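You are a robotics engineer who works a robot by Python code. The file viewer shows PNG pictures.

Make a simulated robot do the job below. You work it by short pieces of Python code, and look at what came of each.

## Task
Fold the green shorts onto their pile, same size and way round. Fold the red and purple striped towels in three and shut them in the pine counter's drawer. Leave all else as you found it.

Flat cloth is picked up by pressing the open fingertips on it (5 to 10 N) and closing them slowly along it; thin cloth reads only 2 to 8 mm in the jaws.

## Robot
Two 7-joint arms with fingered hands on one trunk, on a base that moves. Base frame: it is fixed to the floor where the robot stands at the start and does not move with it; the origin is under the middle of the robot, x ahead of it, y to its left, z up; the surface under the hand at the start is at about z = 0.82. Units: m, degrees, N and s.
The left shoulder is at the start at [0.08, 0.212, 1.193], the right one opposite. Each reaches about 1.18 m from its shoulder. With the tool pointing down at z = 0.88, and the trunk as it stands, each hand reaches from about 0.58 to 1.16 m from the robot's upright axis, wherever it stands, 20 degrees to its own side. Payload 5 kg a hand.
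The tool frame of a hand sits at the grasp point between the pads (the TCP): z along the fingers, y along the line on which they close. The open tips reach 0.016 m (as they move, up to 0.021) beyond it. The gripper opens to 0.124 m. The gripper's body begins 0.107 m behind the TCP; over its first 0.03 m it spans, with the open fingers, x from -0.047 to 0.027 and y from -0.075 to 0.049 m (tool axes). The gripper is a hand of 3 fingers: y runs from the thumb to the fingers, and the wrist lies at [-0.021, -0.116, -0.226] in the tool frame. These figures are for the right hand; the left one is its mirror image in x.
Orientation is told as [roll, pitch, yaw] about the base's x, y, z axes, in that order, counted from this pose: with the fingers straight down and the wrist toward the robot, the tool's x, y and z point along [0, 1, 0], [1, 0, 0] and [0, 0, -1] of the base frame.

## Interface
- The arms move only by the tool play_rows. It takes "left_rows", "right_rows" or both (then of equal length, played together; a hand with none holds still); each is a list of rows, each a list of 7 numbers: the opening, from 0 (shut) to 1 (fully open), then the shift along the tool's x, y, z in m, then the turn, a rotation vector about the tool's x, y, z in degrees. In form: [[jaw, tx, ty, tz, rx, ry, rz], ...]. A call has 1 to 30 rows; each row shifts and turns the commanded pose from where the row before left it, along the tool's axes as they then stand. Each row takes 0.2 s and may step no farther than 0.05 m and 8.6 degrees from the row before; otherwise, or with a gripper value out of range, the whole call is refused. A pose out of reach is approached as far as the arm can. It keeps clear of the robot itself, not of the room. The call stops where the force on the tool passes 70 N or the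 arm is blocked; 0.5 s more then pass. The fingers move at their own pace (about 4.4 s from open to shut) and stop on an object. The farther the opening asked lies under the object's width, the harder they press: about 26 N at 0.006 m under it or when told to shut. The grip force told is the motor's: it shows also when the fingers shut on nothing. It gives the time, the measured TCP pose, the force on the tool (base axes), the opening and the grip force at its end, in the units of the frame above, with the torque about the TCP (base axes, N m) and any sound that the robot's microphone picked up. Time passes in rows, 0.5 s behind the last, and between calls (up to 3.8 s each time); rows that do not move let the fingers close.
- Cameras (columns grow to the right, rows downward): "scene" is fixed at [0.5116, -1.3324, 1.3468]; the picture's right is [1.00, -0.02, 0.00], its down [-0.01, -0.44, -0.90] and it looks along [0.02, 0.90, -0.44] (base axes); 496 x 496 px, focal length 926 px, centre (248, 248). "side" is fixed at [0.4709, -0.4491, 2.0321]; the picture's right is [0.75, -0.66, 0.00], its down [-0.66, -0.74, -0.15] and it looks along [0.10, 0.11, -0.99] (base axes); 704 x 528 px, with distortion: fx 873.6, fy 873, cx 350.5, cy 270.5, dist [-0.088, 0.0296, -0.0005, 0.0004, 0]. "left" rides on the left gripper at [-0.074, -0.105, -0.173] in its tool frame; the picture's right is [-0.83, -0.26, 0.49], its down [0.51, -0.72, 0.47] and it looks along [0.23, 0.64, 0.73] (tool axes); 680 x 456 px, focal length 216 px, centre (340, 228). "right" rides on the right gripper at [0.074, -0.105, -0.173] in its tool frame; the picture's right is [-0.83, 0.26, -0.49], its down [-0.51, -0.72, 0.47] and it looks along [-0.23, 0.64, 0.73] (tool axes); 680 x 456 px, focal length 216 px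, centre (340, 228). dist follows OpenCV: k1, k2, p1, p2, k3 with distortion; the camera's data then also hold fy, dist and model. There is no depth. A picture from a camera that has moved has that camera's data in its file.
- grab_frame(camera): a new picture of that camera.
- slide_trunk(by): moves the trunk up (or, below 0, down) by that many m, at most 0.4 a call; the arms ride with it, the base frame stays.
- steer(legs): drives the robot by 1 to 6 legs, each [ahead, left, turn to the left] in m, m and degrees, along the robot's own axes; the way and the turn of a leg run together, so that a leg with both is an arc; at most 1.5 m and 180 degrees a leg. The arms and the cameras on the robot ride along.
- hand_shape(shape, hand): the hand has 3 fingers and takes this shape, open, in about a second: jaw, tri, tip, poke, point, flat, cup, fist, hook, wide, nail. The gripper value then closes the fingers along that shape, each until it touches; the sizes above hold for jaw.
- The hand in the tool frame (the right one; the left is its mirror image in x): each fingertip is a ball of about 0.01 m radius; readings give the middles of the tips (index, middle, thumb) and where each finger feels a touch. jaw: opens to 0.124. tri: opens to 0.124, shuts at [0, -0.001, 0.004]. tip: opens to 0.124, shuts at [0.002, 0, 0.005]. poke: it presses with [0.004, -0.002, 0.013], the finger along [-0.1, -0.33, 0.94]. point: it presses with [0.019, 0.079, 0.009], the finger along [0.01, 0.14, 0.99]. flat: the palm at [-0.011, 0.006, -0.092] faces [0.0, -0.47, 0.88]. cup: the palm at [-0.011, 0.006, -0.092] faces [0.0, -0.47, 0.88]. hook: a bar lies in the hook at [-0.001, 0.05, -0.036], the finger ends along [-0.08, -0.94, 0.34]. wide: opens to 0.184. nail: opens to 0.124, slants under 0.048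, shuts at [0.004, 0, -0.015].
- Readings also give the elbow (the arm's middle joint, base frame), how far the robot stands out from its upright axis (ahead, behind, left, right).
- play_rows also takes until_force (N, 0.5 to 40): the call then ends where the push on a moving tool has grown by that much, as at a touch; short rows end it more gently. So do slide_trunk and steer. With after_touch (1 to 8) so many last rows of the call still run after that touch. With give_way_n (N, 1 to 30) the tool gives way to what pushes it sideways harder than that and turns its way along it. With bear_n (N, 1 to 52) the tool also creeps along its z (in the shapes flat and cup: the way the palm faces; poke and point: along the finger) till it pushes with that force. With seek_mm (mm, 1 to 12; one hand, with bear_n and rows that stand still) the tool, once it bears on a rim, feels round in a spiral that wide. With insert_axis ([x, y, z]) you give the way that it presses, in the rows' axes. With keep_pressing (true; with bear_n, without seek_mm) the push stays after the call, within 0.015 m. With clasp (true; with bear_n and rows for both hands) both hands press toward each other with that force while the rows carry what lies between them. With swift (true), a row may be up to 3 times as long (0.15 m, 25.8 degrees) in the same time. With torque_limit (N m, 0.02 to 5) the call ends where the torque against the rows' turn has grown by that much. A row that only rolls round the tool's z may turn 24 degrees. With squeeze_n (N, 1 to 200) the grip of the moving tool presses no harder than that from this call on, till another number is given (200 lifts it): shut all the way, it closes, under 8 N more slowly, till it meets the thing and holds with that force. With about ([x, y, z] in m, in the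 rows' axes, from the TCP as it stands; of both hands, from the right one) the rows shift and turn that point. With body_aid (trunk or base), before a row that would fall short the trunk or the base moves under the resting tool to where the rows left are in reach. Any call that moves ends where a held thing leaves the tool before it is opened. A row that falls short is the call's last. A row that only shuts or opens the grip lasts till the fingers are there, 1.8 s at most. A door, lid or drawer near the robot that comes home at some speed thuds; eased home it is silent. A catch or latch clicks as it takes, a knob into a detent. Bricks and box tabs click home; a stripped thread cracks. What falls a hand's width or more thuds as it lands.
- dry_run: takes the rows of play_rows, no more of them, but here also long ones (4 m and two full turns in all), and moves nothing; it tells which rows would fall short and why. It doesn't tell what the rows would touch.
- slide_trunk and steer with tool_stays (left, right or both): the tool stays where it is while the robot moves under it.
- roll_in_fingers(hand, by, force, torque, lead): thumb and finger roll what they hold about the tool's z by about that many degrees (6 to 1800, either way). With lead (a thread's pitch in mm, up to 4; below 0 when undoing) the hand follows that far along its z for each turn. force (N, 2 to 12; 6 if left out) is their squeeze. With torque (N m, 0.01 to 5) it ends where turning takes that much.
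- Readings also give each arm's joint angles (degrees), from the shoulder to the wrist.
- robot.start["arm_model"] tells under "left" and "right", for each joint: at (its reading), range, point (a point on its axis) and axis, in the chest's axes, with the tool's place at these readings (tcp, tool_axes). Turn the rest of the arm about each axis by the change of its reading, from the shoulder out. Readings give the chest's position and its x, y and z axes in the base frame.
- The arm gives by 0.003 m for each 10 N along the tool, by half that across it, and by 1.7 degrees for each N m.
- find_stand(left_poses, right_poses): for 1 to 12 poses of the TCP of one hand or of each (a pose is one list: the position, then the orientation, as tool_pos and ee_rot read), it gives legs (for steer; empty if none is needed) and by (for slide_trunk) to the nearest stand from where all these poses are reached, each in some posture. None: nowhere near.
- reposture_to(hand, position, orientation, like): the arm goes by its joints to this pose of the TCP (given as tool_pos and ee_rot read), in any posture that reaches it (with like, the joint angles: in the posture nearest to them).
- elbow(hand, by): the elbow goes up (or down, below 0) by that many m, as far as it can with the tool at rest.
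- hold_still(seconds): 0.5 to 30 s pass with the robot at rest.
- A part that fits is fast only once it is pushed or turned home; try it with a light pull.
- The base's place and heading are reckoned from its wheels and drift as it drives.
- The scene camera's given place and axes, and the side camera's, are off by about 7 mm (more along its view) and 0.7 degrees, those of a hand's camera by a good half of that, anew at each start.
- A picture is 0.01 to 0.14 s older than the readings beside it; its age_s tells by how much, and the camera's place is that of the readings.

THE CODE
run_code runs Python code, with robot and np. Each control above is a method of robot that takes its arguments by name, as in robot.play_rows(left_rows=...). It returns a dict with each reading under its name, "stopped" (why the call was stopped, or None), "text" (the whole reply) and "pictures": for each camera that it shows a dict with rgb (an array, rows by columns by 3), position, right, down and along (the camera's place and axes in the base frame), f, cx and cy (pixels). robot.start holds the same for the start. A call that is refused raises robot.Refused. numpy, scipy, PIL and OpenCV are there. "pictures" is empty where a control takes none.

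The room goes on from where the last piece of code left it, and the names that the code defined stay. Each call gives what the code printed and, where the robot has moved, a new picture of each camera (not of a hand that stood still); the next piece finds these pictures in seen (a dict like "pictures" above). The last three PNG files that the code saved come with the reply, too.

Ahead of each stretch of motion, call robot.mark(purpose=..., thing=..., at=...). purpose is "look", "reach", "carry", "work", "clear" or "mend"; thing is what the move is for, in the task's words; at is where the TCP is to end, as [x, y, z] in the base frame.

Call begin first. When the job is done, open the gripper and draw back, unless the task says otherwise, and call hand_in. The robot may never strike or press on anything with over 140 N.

Request:
begin()

```text
The code runs in /workdir/runs/start0.
time_s: 0.0
left_tool_pos: [0.5059, -0.0435, 0.9092]
left_ee_rot: [-0.4, 0.3, -0.1]
left_ft_force: [0.0, 0.0, 0.0]
left_moment: [0.0, 0.0, 0.0]
left_opening: 0.1237
left_gripper_force: 0.0
left_shape: jaw
left_fingertips: [[-0.0091, 0.0707, 0.0044], [0.0164, 0.071, 0.0048], [-0.0004, -0.0723, 0.0016]]
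left_joint angles: [36.4, -21.7, -31.0, 138.8, -35.9, -114.8, 2.7]
left_elbow: [0.1569, 0.017, 0.7611]
right_tool_pos: [0.4159, -0.4896, 0.9791]
right_ee_rot: [0.5, 0.1, -0.3]
right_ft_force: [0.0, 0.0, 0.0]
right_moment: [0.0, 0.0, 0.0]
right_opening: 0.1237
right_gripper_force: 0.0
right_shape: jaw
right_fingertips: [[0.0094, 0.0704, 0.0038], [-0.0163, 0.0725, 0.0049], [0.0, -0.0717, 0.0018]]
right_joint angles: [44.2, 141.4, -50.3, 141.5, 34.3, -6.3, 86.4]
right_elbow: [0.018, -0.5319, 1.5449]
trunk travel left (down, up): [-0.388, 0.175]
robot x, y, heading: [-0.0028, -0.0041, -0.1]
stands out: [0.6, 0.28, 0.3, 0.62]
chest position: [0.0633, -0.0001, 1.2034]
chest axes: [[0.862, 0.0, -0.5069], [0.0, 1.0, 0.0], [0.5069, 0.0, 0.862]]
at 0 s; pictures: scene, right, left, side
```

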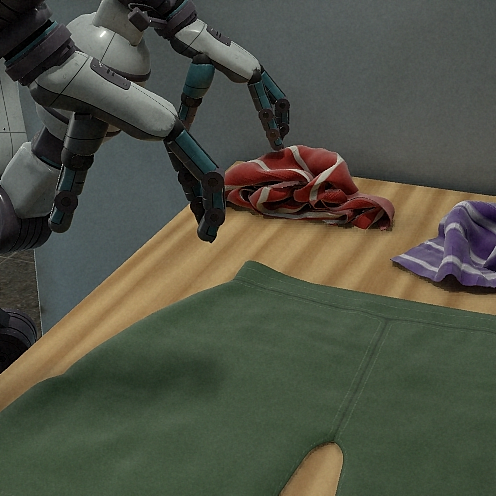

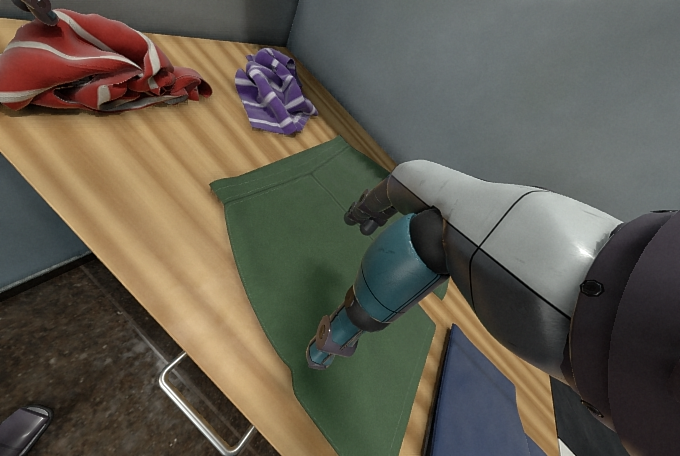

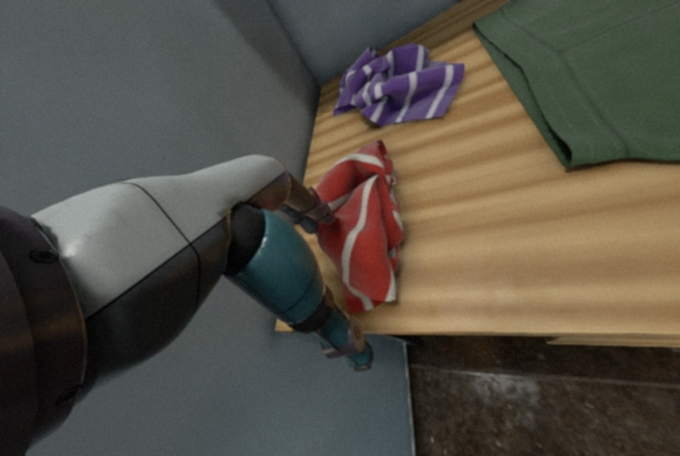

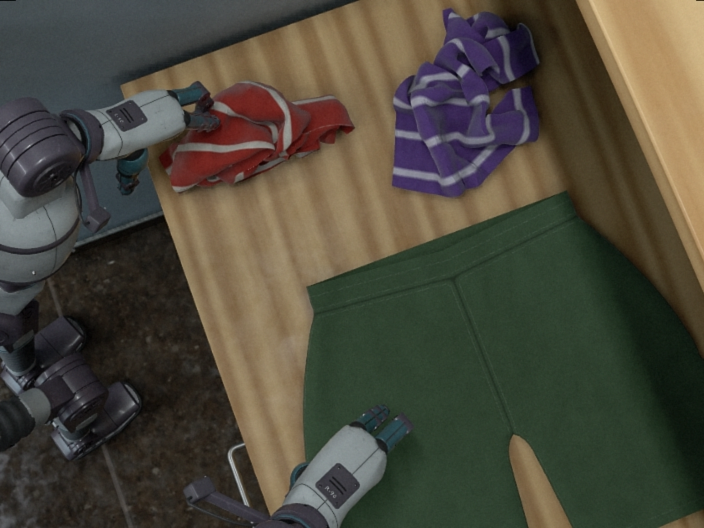

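```python
import numpy as np, cv2, json, os
from PIL import Image
s=robot.start
for k,v in s.items():
    if k not in('pictures','text'):
        print(k, v)
for c,p in s['pictures'].items():
    print(c,{k:(v if k!='rgb' else v.shape) for k,v in p.items()})
print([m for m in dir(robot) if not m.startswith('_')])
def save(name,rgb,sc=2):
    Image.fromarray(rgb).resize((int(rgb.shape[1]*sc),int(rgb.shape[0]*sc)),Image.LANCZOS).save(name)
save('side.png',s['pictures']['side']['rgb'])
save('right.png',s['pictures']['right']['rgb'])
save('scene.png',s['pictures']['scene']['rgb'])
print(os.getcwd())
```

```text
stopped None
time_s 0.0
left_tool_pos [0.5059, -0.0435, 0.9092]
left_ee_rot [-0.4, 0.3, -0.1]
left_ft_force [0.0, 0.0, 0.0]
left_moment [0.0, 0.0, 0.0]
left_opening 0.1237
left_gripper_force 0.0
left_shape jaw
left_fingertips [[-0.0091, 0.0707, 0.0044], [0.0164, 0.071, 0.0048], [-0.0004, -0.0723, 0.0016]]
left_joint angles [36.4, -21.7, -31.0, 138.8, -35.9, -114.8, 2.7]
left_elbow [0.1569, 0.017, 0.7611]
right_tool_pos [0.4159, -0.4896, 0.9791]
right_ee_rot [0.5, 0.1, -0.3]
right_ft_force [0.0, 0.0, 0.0]
right_moment [0.0, 0.0, 0.0]
right_opening 0.1237
right_gripper_force 0.0
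right_shape jaw
right_fingertips [[0.0094, 0.0704, 0.0038], [-0.0163, 0.0725, 0.0049], [0.0, -0.0717, 0.0018]]
right_joint angles [44.2, 141.4, -50.3, 141.5, 34.3, -6.3, 86.4]
right_elbow [0.018, -0.5319, 1.5449]
trunk travel left (down, up) [-0.388, 0.175]
robot x, y, heading [-0.0028, -0.0041, -0.1]
stands out [0.6, 0.28, 0.3, 0.62]
chest position [0.0633, -0.0001, 1.2034]
chest axes [[0.862, 0.0, -0.5069], [0.0, 1.0, 0.0], [0.5069, 0.0, 0.862]]
arm_model {'left': {'at': [36.42, -21.75, -31.04, 138.81, -35.86, -114.85, 2.66], 'range': [[-66.0, 170.0], [-23.0, 147.0], [-147.0, 147.0], [2.0, 144.0], [-164.0, 164.0], [-115.0, 115.0], [-172.0, 172.0]], 'point': [[0.02, 0.1279, 0.0], [0.02, 0.2117, 0.0], [0.0991, 0.1585, -0.1073], [0.3045, 0.0173, -0.3338], [0.328, -0.0096, -0.1925], [0.3174, -0.0206, 0.1074], [0.3681, -0.0209, 0.0861]], 'axis': [[0.0, -1.0, 0.0], [0.8047, 0.0, 0.5936], [-0.5514, 0.3705, 0.7475], [-0.6034, -0.7958, -0.0507], [0.0356, 0.0366, -0.9987], [-0.0224, -0.999, -0.0374], [-0.9216, 0.0061, 0.3881]], 'slides': [False, False, False, False, False, False, False], 'tcp': [0.5307, -0.0436, -0.0292], 'tool_axes': [[0.0044, 1.0, -0.0053], [0.8646, -0.0011, 0.5024], [0.5024, -0.0068, -0.8646]]}, 'right': {'at': [44.24, 141.42, -50.33, 141.54, 34.33, -6.35, 86.35], 'range': [[-66.0, 170.0], [-23.0, 147.0], [-147.0, 147.0], [2.0, 144.0], [-164.0, 164.0], [-115.0, 115.0], [-172.0, 172.0]], 'point': [[0.02, -0.128, 0.0], [0.02, -0.2117, 0.0], [-0.0583, -0.3012, 0.0804], [-0.2125, -0.5317, 0.2715], [-0.0724, -0.5464, 0.2339], [0.2038, -0.5122, 0.1212], [0.2546, -0.512, 0.1]], 'axis': [[0.0, -1.0, 0.0], [-0.7164, 0.0, -0.6977], [-0.5454, -0.6236, 0.56], [0.2736, 0.499, 0.8222], [0.9198, 0.1141, -0.3754], [0.3845, -0.0723, 0.9203], [0.9228, 0.0039, -0.3852]], 'slides':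 [False, False, False, False, False, False, False], 'tcp': [0.4177, -0.4895, -0.0148], 'tool_axes': [[-0.0002, 1.0, 0.0095], [0.863, -0.0046, 0.5051], [0.5051, 0.0083, -0.863]]}}
scene {'position': array([ 0.5116, -1.3324,  1.3468]), 'right': array([ 0.9998, -0.0212,  0.    ]), 'down': array([-0.0094, -0.4435, -0.8962]), 'along': array([ 0.019 ,  0.896 , -0.4436]), 'f': 925.5, 'cx': 248.0, 'cy': 248.0, 'age_s': 0.124, 'rgb': (496, 496, 3)}
right {'position': array([ 0.3123, -0.4162,  1.1521]), 'right': array([ 0.2582, -0.8358,  0.4846]), 'down': array([-0.7245, -0.4993, -0.4752]), 'along': array([ 0.6391, -0.2283, -0.7344]), 'f': 215.9, 'cx': 340.0, 'cy': 228.0, 'age_s': 0.121, 'rgb': (456, 680, 3)}
left {'position': array([ 0.4025, -0.1162,  1.0843]), 'right': array([-0.265 , -0.8328, -0.486 ]), 'down': array([-0.7229,  0.5052, -0.4714]), 'along': array([ 0.6381,  0.2265, -0.7359]), 'f': 215.9, 'cx': 340.0, 'cy': 228.0, 'age_s': 0.09, 'rgb': (456, 680, 3)}
side {'position': array([ 0.4709, -0.4491,  2.0321]), 'right': array([ 0.7471, -0.6647,  0.    ]), 'down': array([-0.6576, -0.7391, -0.1462]), 'along': array([ 0.0972,  0.1092, -0.9893]), 'f': 873.6, 'cx': 350.5, 'cy': 270.5, 'fy': 873.0, 'dist': array([-0.088 ,  0.0296, -0.0005,  0.0004,  0.    ]), 'model': 'radial', 'age_s': 0.095, 'rgb': (528, 704, 3)}
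['Refused', 'start']
/workdir/runs/start0
at 0 s; pictures: side.png, right.png, scene.png
```

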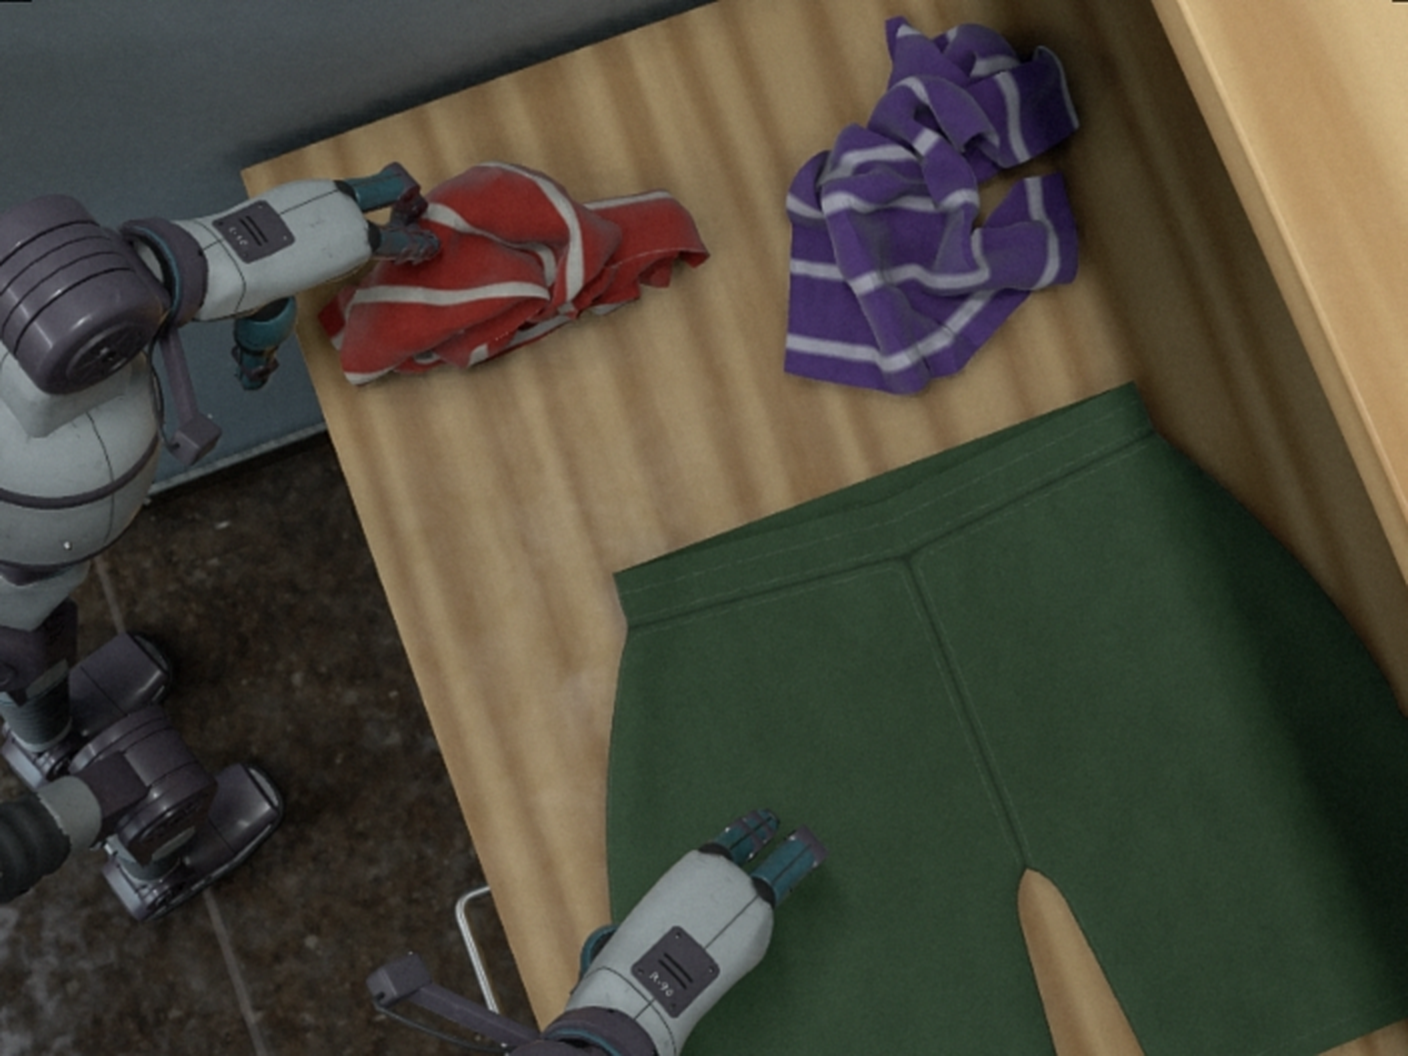

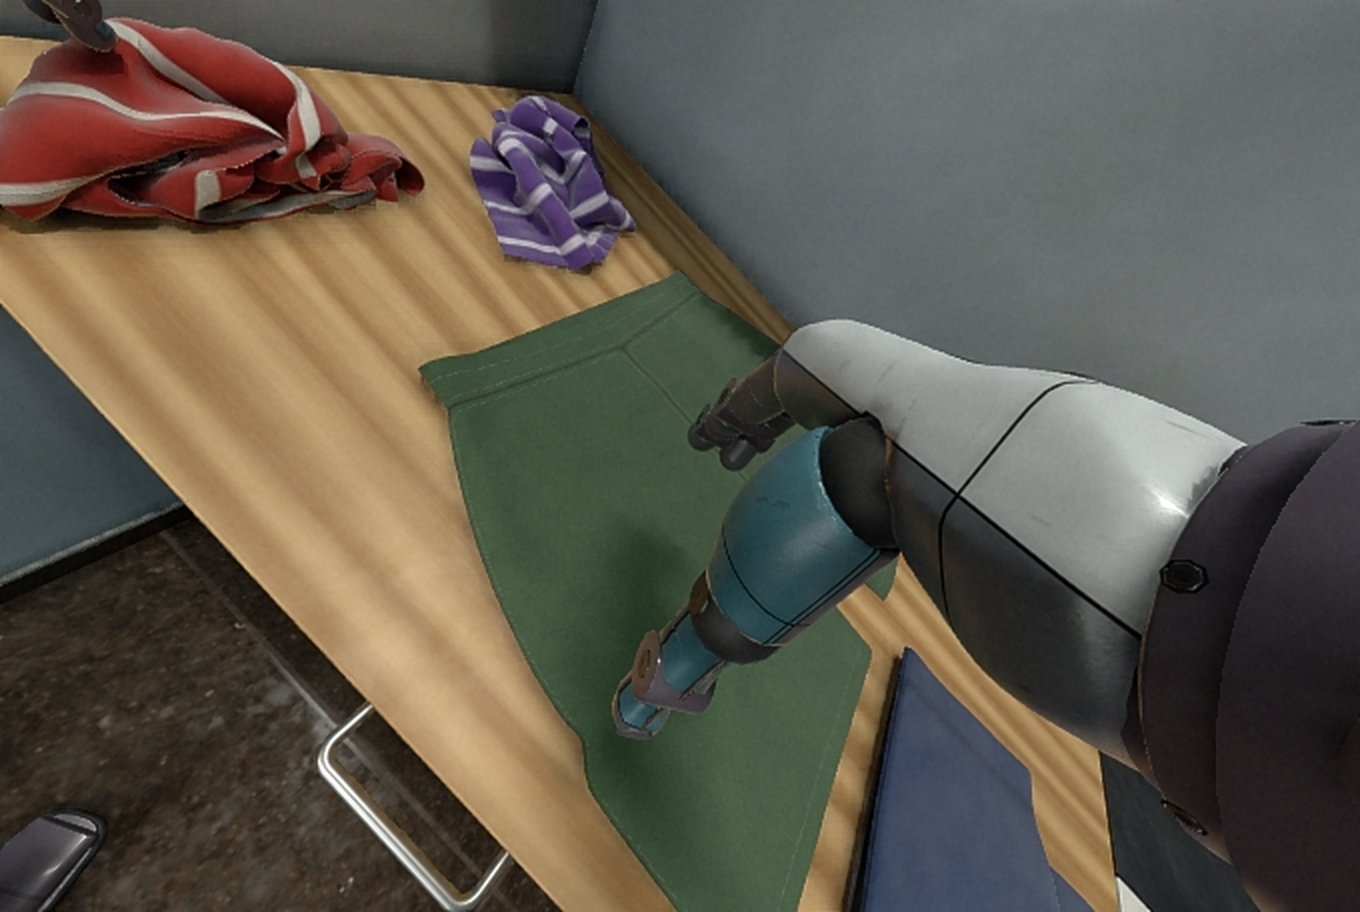

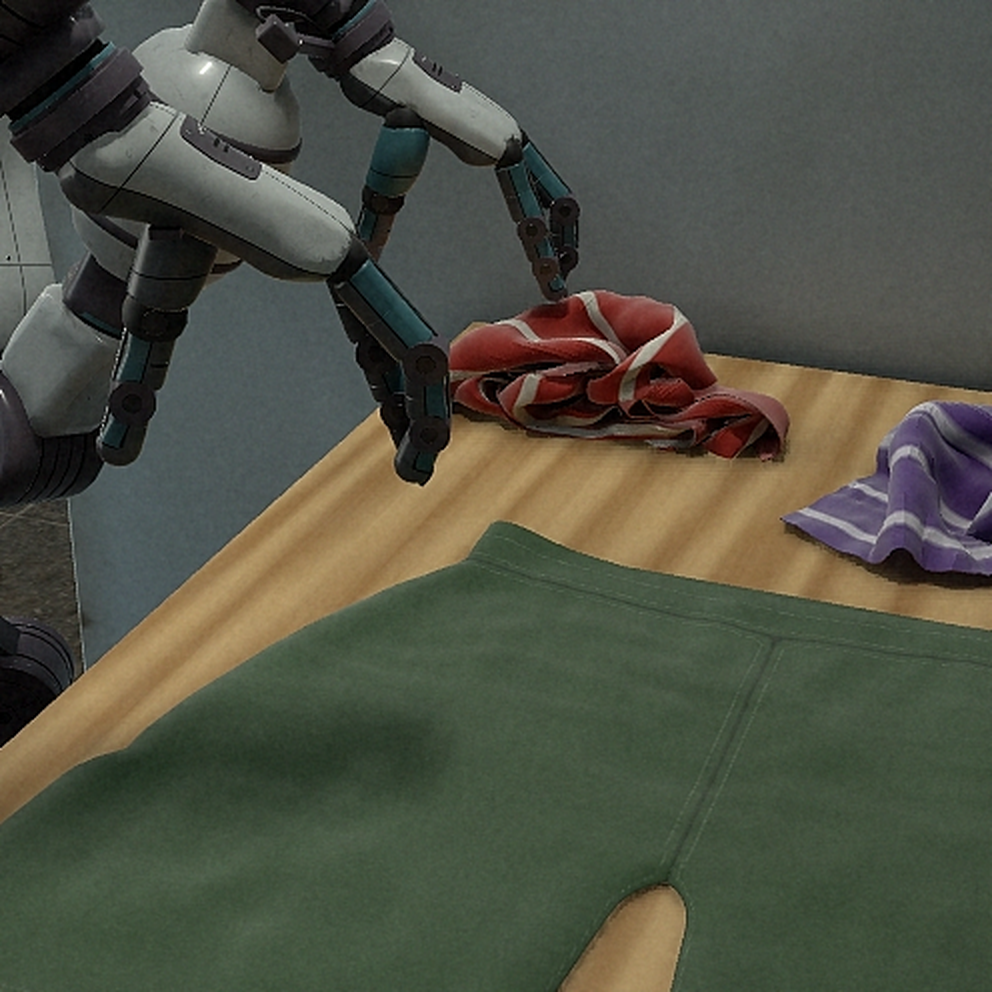

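```python
from scipy.spatial.transform import Rotation as Rot
from PIL import ImageDraw
def camR(p): return np.array([p['right'],p['down'],p['along']])
def proj(p,P):
    P=np.asarray(P,float); q=(P-p['position'])@camR(p).T
    z=q[...,2]; x=q[...,0]/z; y=q[...,1]/z
    bad=z<0.02
    if 'dist' in p:
        k1,k2,p1,p2,k3=p['dist']; r2=x*x+y*y; d=1+k1*r2+k2*r2**2+k3*r2**3
        x,y=x*d+2*p1*x*y+p2*(r2+2*x*x), y*d+p1*(r2+2*y*y)+2*p2*x*y
    u=p['f']*x+p['cx']; v=p.get('fy',p['f'])*y+p['cy']
    u=np.where(bad,-1e4,u); v=np.where(bad,-1e4,v)
    return np.stack([u,v],-1)
def ray(p,uv):
    K=np.array([[p['f'],0,p['cx']],[0,p.get('fy',p['f']),p['cy']],[0,0,1]])
    xy=cv2.undistortPoints(np.array([[uv]],float),K,np.array(p.get('dist',np.zeros(5)),float))[0,0]
    d=camR(p).T@np.array([xy[0],xy[1],1]); return d/np.linalg.norm(d)
def back(p,uv,z=0.82):
    d=ray(p,uv); t=(z-p['position'][2])/d[2]; return p['position']+t*d
def tri(obs):
    A=np.zeros((3,3));b=np.zeros(3)
    for p,uv in obs:
        d=ray(p,uv); M=np.eye(3)-np.outer(d,d); A+=M; b+=M@p['position']
    X=np.linalg.solve(A,b)
    return X,[np.linalg.norm(np.cross(X-p['position'],ray(p,uv))) for p,uv in obs]
P0=s['pictures']
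np.set_printoptions(precision=4,suppress=True)
for n,uv in dict(corner=(122,85.5),front2=(272,513),left2=(358,1),waistN=(307,286),waistF=(566,191),crotch=(515,434),seam=(453,280)).items():
    print(n,back(P0['side'],uv))
print(tri([(P0['side'],(307,286)),(P0['scene'],(248.5,260.5)),(P0['right'],(209.5,184.5)),(P0['left'],(567,170))]))
print(tri([(P0['side'],(515,434)),(P0['scene'],(334,442))]))
print(tri([(P0['side'],(566,191)),(P0['right'],(340,135.5)),(P0['left'],(474,24))]))
print(tri([(P0['side'],(392.5,185)),(P0['scene'],(390,259.5)),(P0['right'],(248,127)),(P0['left'],(465,64))]))
print('handle',tri([(P0['side'],(231,452)),(P0['right'],(162,379))]))
```

```text
corner [0.5222 0.1113 0.82  ]
front2 [ 0.289  -0.4932  0.82  ]
left2 [ 0.8667 -0.0209  0.82  ]
waistN [ 0.5299 -0.2912  0.82  ]
waistF [ 0.8966 -0.4342  0.82  ]
crotch [ 0.6077 -0.6351  0.82  ]
seam [ 0.6884 -0.4209  0.82  ]
(array([ 0.5317, -0.2922,  0.8226]), [np.float64(0.0019625488478328588), np.float64(0.00793253385318998), np.float64(0.008857744892324207), np.float64(0.00614707436550737)])
(array([ 0.6084, -0.6381,  0.7996]), [np.float64(0.001568434477171831), np.float64(0.0015684344771718583)])
(array([ 0.8871, -0.4319,  0.8352]), [np.float64(0.004678684988354028), np.float64(0.008030027035944364), np.float64(0.005403221681059539)])
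(array([ 0.7061, -0.2845,  0.8493]), [np.float64(0.01721715081709626), np.float64(0.035712781436117745), np.float64(0.031725876433349946), np.float64(0.044480686046581834)])
handle (array([ 0.2919, -0.3892,  0.7634]), [np.float64(0.0027246967672187694), np.float64(0.002724696767218817)])
at 0 s; pictures: none, as the robot has not moved
```

```python
TH=np.radians(-21.1)
O=np.array([0.5222,0.1113,0.0])
EU=np.array([np.cos(TH),np.sin(TH),0]); EV=np.array([-np.sin(TH),np.cos(TH),0]); EZ=np.array([0,0,1.])
def W(u,v,z): return O+u*EU+v*EV+z*EZ
def C(P):
    P=np.asarray(P,float)-O; return np.array([P@EU,P@EV,P[2]])
def ortho(p,ur=(-0.2,0.75),vr=(-1.6,0.1),z=0.82,res=800,grid=0.1,name=None,gain=1.0):
    # picture: up=+u (depth), left=+v
    H=int((ur[1]-ur[0])*res); Wd=int((vr[1]-vr[0])*res)
    vv,uu=np.meshgrid(vr[1]-np.arange(Wd)/res,ur[1]-np.arange(H)/res)
    Pw=O+uu[...,None]*EU+vv[...,None]*EV+z*EZ
    uv=proj(p,Pw).astype(np.float32)
    if 'dist' in p:
        q=(Pw-p['position'])@camR(p).T
        uv[(np.hypot(q[...,0],q[...,1])/np.abs(q[...,2]))>0.7]=-1e4
    im=cv2.remap(p['rgb'],uv[...,0],uv[...,1],cv2.INTER_CUBIC)
    if gain!=1: im=np.clip(255*(im/255.)**(1/gain),0,255).astype(np.uint8)
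    if grid:
        ov=im.copy()
        for u in np.arange(np.ceil(ur[0]/grid)*grid,ur[1],grid):
            y=int(round((ur[1]-u)*res)); cv2.line(ov,(0,y),(Wd,y),(255,255,0),1)
        for v in np.arange(np.ceil(vr[0]/grid)*grid,vr[1],grid):
            x=int(round((vr[1]-v)*res)); cv2.line(ov,(x,0),(x,H),(255,255,0),1)
        im=cv2.addWeighted(im,0.75,ov,0.25,0)
        for u in np.arange(np.ceil(ur[0]/grid)*grid,ur[1],grid):
            y=int(round((ur[1]-u)*res)); cv2.putText(im,'%.2f'%u,(2,y-2),0,0.42,(255,255,0),1)
        for v in np.arange(np.ceil(vr[0]/grid)*grid,vr[1],grid):
            x=int(round((vr[1]-v)*res)); cv2.putText(im,'%.2f'%v,(x+2,12),0,0.42,(255,255,0),1)
    if name: Image.fromarray(im).save(name)
    return im
ortho(P0['side'],name='o_side.png',gain=1.2);ortho(P0['right'],name='o_right.png');ortho(P0['scene'],name='o_scene.png');
print('robot',C([0,0,0]),'scenecam',C(P0['scene']['position']),'side',C(P0['side']['position']))
print('L',C(s['left_tool_pos']),'R',C(s['right_tool_pos']))
```

```text
robot [-0.4471 -0.2918  0.    ] scenecam [ 0.5098 -1.3507  1.3468] side [ 0.1539 -0.5413  2.0321]
L [ 0.0405 -0.1503  0.9092] R [ 0.1171 -0.5989  0.9791]
at 0 s; pictures: o_side.png, o_right.png, o_scene.png
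```

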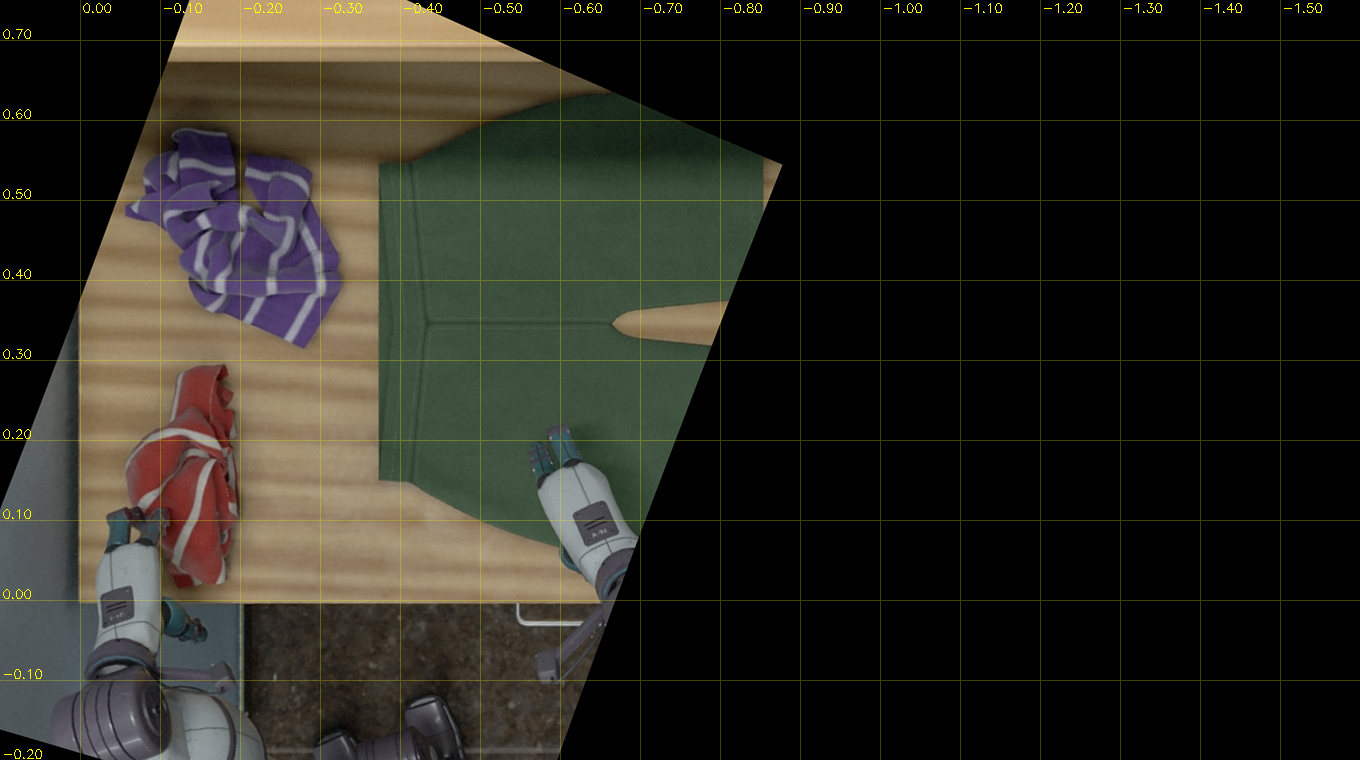

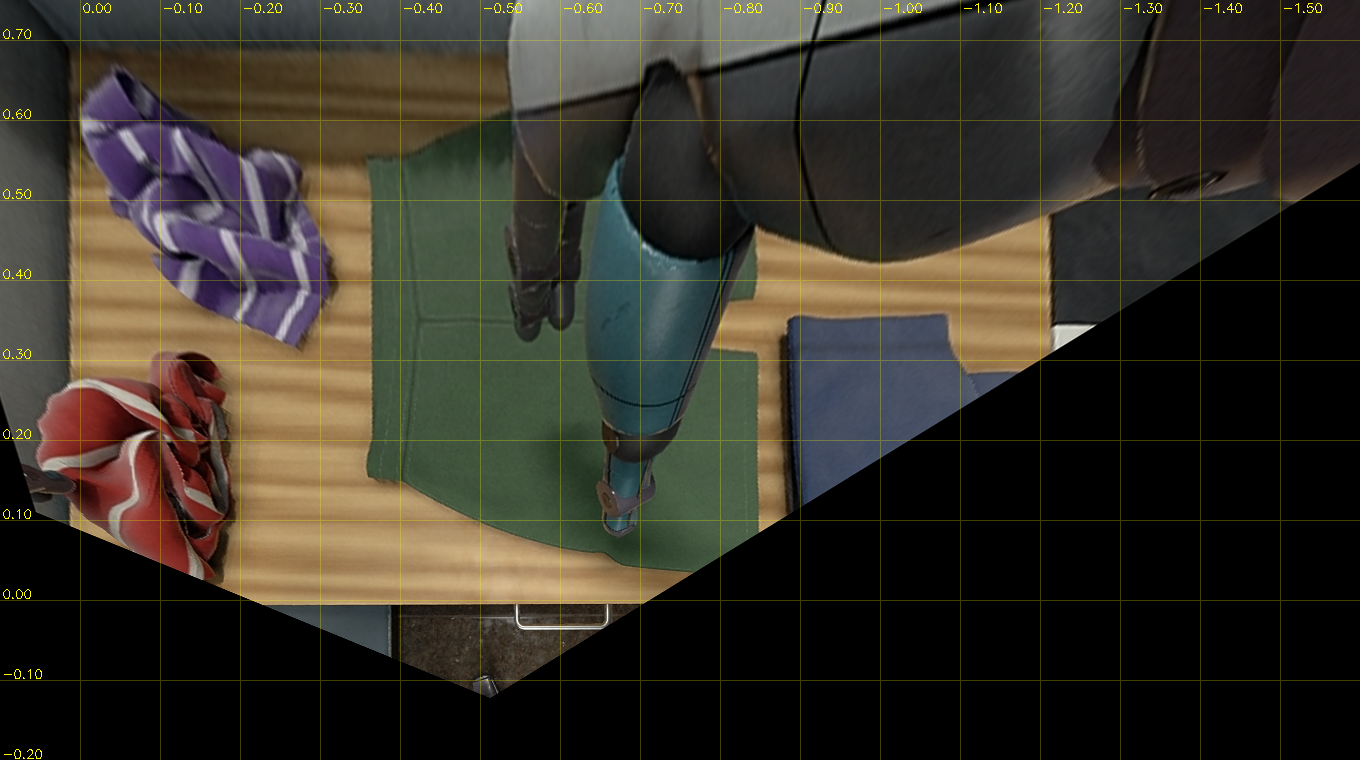

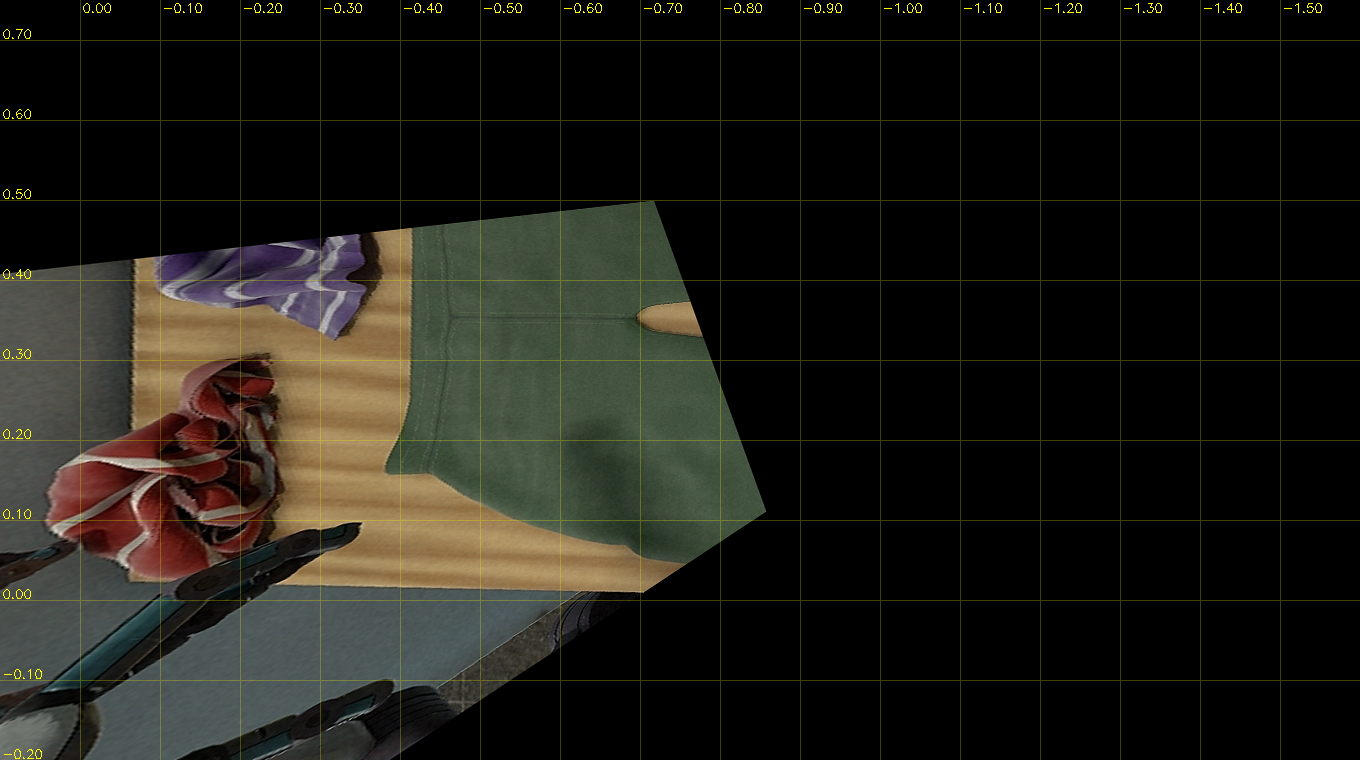

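```python
R0=np.array([[0,1,0],[1,0,0],[0,0,-1.]]).T
def e2R(e): return Rot.from_euler('xyz',e,degrees=True).as_matrix()@R0
def R2e(R): return Rot.from_matrix(R@R0.T).as_euler('xyz',degrees=True)
AM=s['arm_model']
def fk(h,q,st=None):
    st=st or S
    m=AM[h]; Rr=np.eye(3); t=np.zeros(3); pts=[];axs=[]
    for i in range(7):
        a=np.array(m['axis'][i]);a/=np.linalg.norm(a); p=np.array(m['point'][i])
        pts.append(Rr@p+t); axs.append(Rr@a)
        Ri=Rot.from_rotvec(a*np.radians(q[i]-m['at'][i])).as_matrix()
        t=Rr@(p-Ri@p)+t; Rr=Rr@Ri
    tcp=Rr@np.array(m['tcp'])+t; Rt=Rr@np.array(m['tool_axes']).T
    Cx=np.array(st['chest axes']).T; cp=np.array(st['chest position'])
    return Cx@tcp+cp, Cx@Rt, np.array(pts)@Cx.T+cp, np.array(axs)@Cx.T
S=s
for h in('left','right'):
    p,R_,pts,axs=fk(h,s[h+'_joint angles']); print(p,R2e(R_)); print(pts)
# left wall foot
for uv in [(76,247),(120,232),(163,216)]: print('wall foot',C(back(P0['side'],uv,0.0)))
for uv in [(0,298),(90,258)]: print('wall foot R',C(back(P0['right'],uv,0.0)))
for uv in [(408,345),(415,450)]: print('wall foot L',C(back(P0['left'],uv,0.0)))
for uv in [(138,400),(85,330),(70,458)]: print('feet',C(back(P0['side'],uv,0.03)),back(P0['side'],uv,0.03))
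# how high do the hand cams see on the back wall
for c,uvs in (('right',[(300,0),(500,0),(679,0),(679,150)]),('left',[(270,0),(400,0)])):
    for uv in uvs:
        p=P0[c]; d=ray(p,uv); cu=C(p['position']); du=np.array([d@EU,d@EV,d[2]]); t=(0.69-cu[0])/du[0]; print(c,uv,cu+t*du)
crop=P0['right']['rgb'][300:456,400:600]; save('c1.png',crop,5)
save('left.png',P0['left']['rgb'],2)
```

```text
[ 0.5062 -0.0431  0.9088] [-0.3452  0.2891  0.0417]
[[ 0.0805  0.1278  1.1933]
 [ 0.0805  0.2116  1.1933]
 [ 0.0943  0.1585  1.0606]
 [ 0.1565  0.0176  0.7611]
 [ 0.2484 -0.0093  0.8709]
 [ 0.3915 -0.0205  1.1347]
 [ 0.4244 -0.0207  1.0906]]
[ 0.4161 -0.4896  0.9789] [ 0.5146  0.1137 -0.2459]
[[ 0.0805 -0.1281  1.1933]
 [ 0.0805 -0.2118  1.1933]
 [ 0.0539 -0.3013  1.3022]
 [ 0.018  -0.5319  1.5451]
 [ 0.1197 -0.5466  1.4417]
 [ 0.3007 -0.5125  1.2045]
 [ 0.3337 -0.5122  1.1605]]
wall foot [-0.333   0.0224  0.    ]
wall foot [-0.2222  0.0195  0.    ]
wall foot [-0.113   0.0198  0.    ]
wall foot R [-0.24    0.0344  0.    ]
wall foot R [-0.021   0.0343  0.    ]
wall foot L [0.033  0.0106 0.    ]
wall foot L [-0.3017  0.0217  0.    ]
feet [-0.3016 -0.374   0.03  ] [ 0.1062 -0.1291  0.03  ]
feet [-0.3663 -0.179   0.03  ] [0.116  0.0761 0.03  ]
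feet [-0.4912 -0.4443  0.03  ] [-0.096  -0.1264  0.03  ]
right (300, 0) [0.69   0.008  0.9485]
right (500, 0) [ 0.69   -0.4482  1.207 ]
right (679, 0) [ 0.69   -0.6673  1.3312]
right (679, 150) [ 0.69   -0.8931  1.2328]
left (270, 0) [0.69   0.002  1.0429]
left (400, 0) [ 0.69   -0.2676  0.8968]
at 0 s; pictures: c1.png, left.png
```

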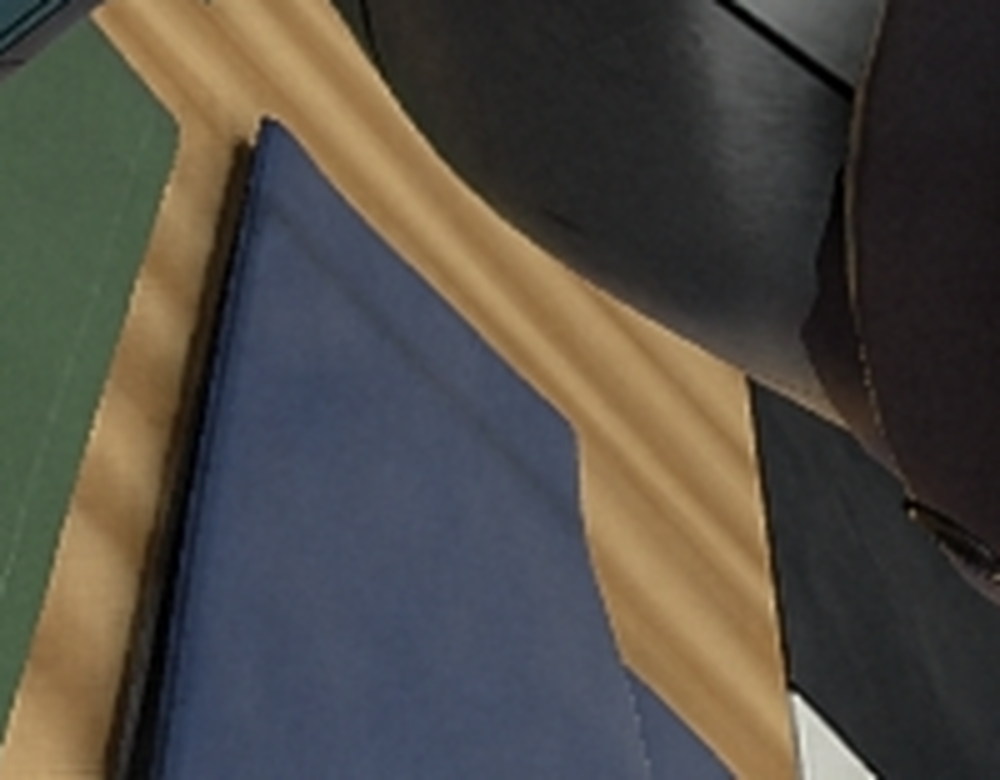

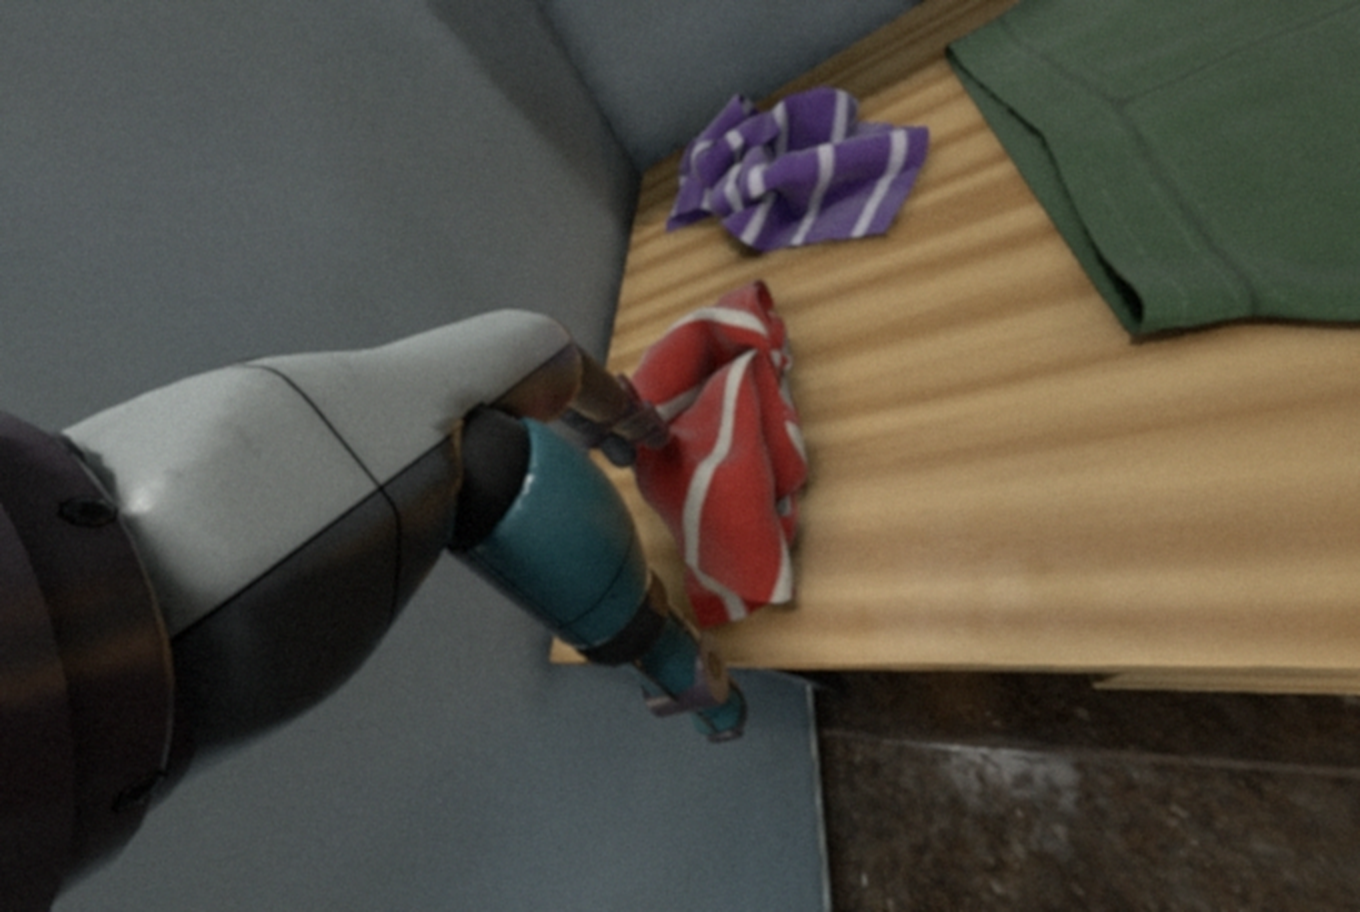

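```python
from scipy.spatial.transform import Slerp
from scipy.interpolate import PchipInterpolator
S=dict(s); PICS=dict(P0); HIST=[]
def pose(h,st=None):
    st=st or S
    return np.array(st[h+'_tool_pos'],float), e2R(st[h+'_ee_rot'])
JAW={'left':1.0,'right':1.0}
def upd(r,show=True):
    global S
    S={**S,**{k:v for k,v in r.items() if k!='pictures'}}
    if r.get('pictures'): PICS.update(r['pictures']); HIST.append(dict(r['pictures']))
    if show: status(r)
    return r
def status(r=None):
    r=r or S
    print('t',S['time_s'],'stopped:',r.get('stopped'),'base',S['robot x, y, heading'])
    for h in('left','right'):
        e=np.array(S[h+'_ee_rot'])
        print(' ',h[0].upper(),'C',C(S[h+'_tool_pos']),'rpyC',np.round(RC2e(pose(h)[1]),1),'F',S[h+'_ft_force'],'open',S[h+'_opening'],'gf',S[h+'_gripper_force'],'q',S[h+'_joint angles'],'elb',np.round(C(S[h+'_elbow']),2))
def RC(yaw=0,pitch=0,roll=0):
    # tool orientation in the counter frame: roll, pitch in the yawed frame (pitch<0: fingers lean forward)
    return Rot.from_euler('z',np.degrees(TH)+yaw,degrees=True).as_matrix()@Rot.from_euler('xyz',[roll,pitch,0],degrees=True).as_matrix()@R0
def RC2e(R):
    e=Rot.from_matrix(Rot.from_euler('z',-TH).as_matrix()@R@R0.T).as_euler('xyz',degrees=True); return e
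def torows(p,R,poses,jaws):
    rows=[]
    for (p2,R2),j in zip(poses,jaws):
        t=R.T@(p2-p); rv=Rot.from_matrix(R.T@R2).as_rotvec(degrees=True)
        rows.append([float(np.clip(j,0,1))]+[float(x) for x in t]+[float(x) for x in rv]); p,R=p2,R2
    return rows
def plan(wps,step=0.04,rstep=7.5,smooth=True,n=None,start=None,ease=True):
    """wps: {hand:[(pos,R,jaw),...]} same count for both hands -> rows, poses"""
    hs=list(wps); K=len(wps[hs[0]])
    seq={}
    for h in hs:
        p,R=(start or {}).get(h) or pose(h); L=[(p,R,JAW[h])]
        for w in wps[h]:
            pp,RR,jj=(list(w)+[None,None])[:3]
            L.append((L[-1][0] if pp is None else np.array(pp,float),L[-1][1] if RR is None else RR,L[-1][2] if jj is None else jj))
        seq[h]=L
    d=[max(max(np.linalg.norm(seq[h][i+1][0]-seq[h][i][0])/step,np.degrees(Rot.from_matrix(seq[h][i][1].T@seq[h][i+1][1]).magnitude())/rstep) for h in hs)+1e-3 for i in range(K)]
    T=np.concatenate([[0],np.cumsum(d)])
    N=n or max(1,int(np.ceil(T[-1]))+(1 if ease and T[-1]>2 else 0))
    while True:
        w=np.ones(N)
        if ease and N>3: w[0]=w[-1]=0.55
        ts=np.cumsum(w)/w.sum()*T[-1]; ts[-1]=T[-1]
        out={};ps={};ok=True
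        for h in hs:
            Pp=np.array([x[0] for x in seq[h]])
            pos=PchipInterpolator(T,Pp)(ts) if (smooth and K>1) else np.stack([np.interp(ts,T,Pp[:,k]) for k in range(3)],1)
            Rs=Slerp(T,Rot.from_matrix(np.array([x[1] for x in seq[h]])))(np.clip(ts,0,T[-1])).as_matrix()
            js=[seq[h][min(K,int(np.searchsorted(T,t-1e-9)))][2] for t in ts]
            ps[h]=list(zip(pos,Rs)); out[h]=torows(seq[h][0][0],seq[h][0][1],ps[h],js)
            a=np.array(out[h])
            if np.linalg.norm(a[:,1:4],axis=1).max()>0.0495 or np.linalg.norm(a[:,4:],axis=1).max()>8.5: ok=False
        if ok: return out,ps
        N+=1
def dry(wps,start=None):
    kw={}
    for h in wps:
        p,R=pose(h); L=[];cp,cR=p,R
        for w in wps[h]:
            cp=cp if w[0] is None else np.array(w[0],float); cR=cR if len(w)<2 or w[1] is None else w[1]; L.append((cp,cR))
        kw[h+'_rows']=torows(p,R,L,[JAW[h]]*len(L))
    r=robot.dry_run(**kw); print(r['text']); return r
def play(rows,show=True,**kw):
    hs=list(rows); n=len(rows[hs[0]]); r=None
    nch=int(np.ceil(n/30)); idx=np.linspace(0,n,nch+1).round().astype(int)
    for a,b in zip(idx[:-1],idx[1:]):
        r=robot.play_rows(**{h+'_rows':rows[h][a:b] for h in hs},**kw)
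        for h in hs: JAW[h]=rows[h][b-1][0]
        upd(r,False)
        if r.get('stopped'): break
    if show: status(r)
    return r
def move(wps,step=0.04,rstep=7.5,smooth=True,n=None,show=True,ease=True,**kw):
    rows,ps=plan(wps,step,rstep,smooth,n,ease=ease); return play(rows,show,**kw)
r=dry({'left':[(np.array([0.52,-0.04,1.0]),None),(np.array([0.58,-0.02,1.10]),e2R([0,0,0]))],'right':[(np.array([0.46,-0.45,1.03]),None),(np.array([0.6,-0.33,1.12]),e2R([0,0,0]))]})
print({k:v for k,v in r.items() if k not in('text','pictures')})
def L6(p,R): return [float(x) for x in p]+[float(x) for x in R2e(R)]
r=robot.find_stand(left_poses=[L6(W(0.53,-0.39,0.825),RC()),L6(W(0.16,-0.39,0.825),RC()),L6(W(0.35,-0.39,1.05),RC())],right_poses=[L6(W(0.63,-0.83,0.825),RC()),L6(W(0.06,-0.83,0.825),RC()),L6(W(0.35,-0.83,1.1),RC())])
print(r['text'])
```

```text
left hand would fall short: row 1, 2 (row 1: joint 2, 6 at its end (1 is at the shoulder); short by 0.08 m and 0.0 degrees; another posture of the arm reaches the last pose; with body_aid the robot looks for a place from which the rows are in reach)
left fingertips at the last pose, as now bent (base frame): [[0.651, -0.029, 1.096], [0.651, -0.004, 1.095], [0.508, -0.02, 1.098]]
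right fingertips at the last pose, as now bent (base frame): [[0.671, -0.321, 1.116], [0.672, -0.346, 1.115], [0.528, -0.33, 1.118]]
{'stopped': None, 'left hand would fall short': 'row 1, 2 (row 1: joint 2, 6 at its end (1 is at the shoulder); short by 0.08 m and 0.0 degrees; another posture of the arm reaches the last pose; with body_aid the robot looks for a place from which the rows are in reach)', 'left fingertips at the last pose, as now bent (base frame)': [[0.651, -0.029, 1.096], [0.651, -0.004, 1.095], [0.508, -0.02, 1.098]], 'right fingertips at the last pose, as now bent (base frame)': [[0.671, -0.321, 1.116], [0.672, -0.346, 1.115], [0.528, -0.33, 1.118]]}
legs: [[0.15, -0.075, 0.0]]
by: -0.1
at 0 s; pictures: scene, side
```

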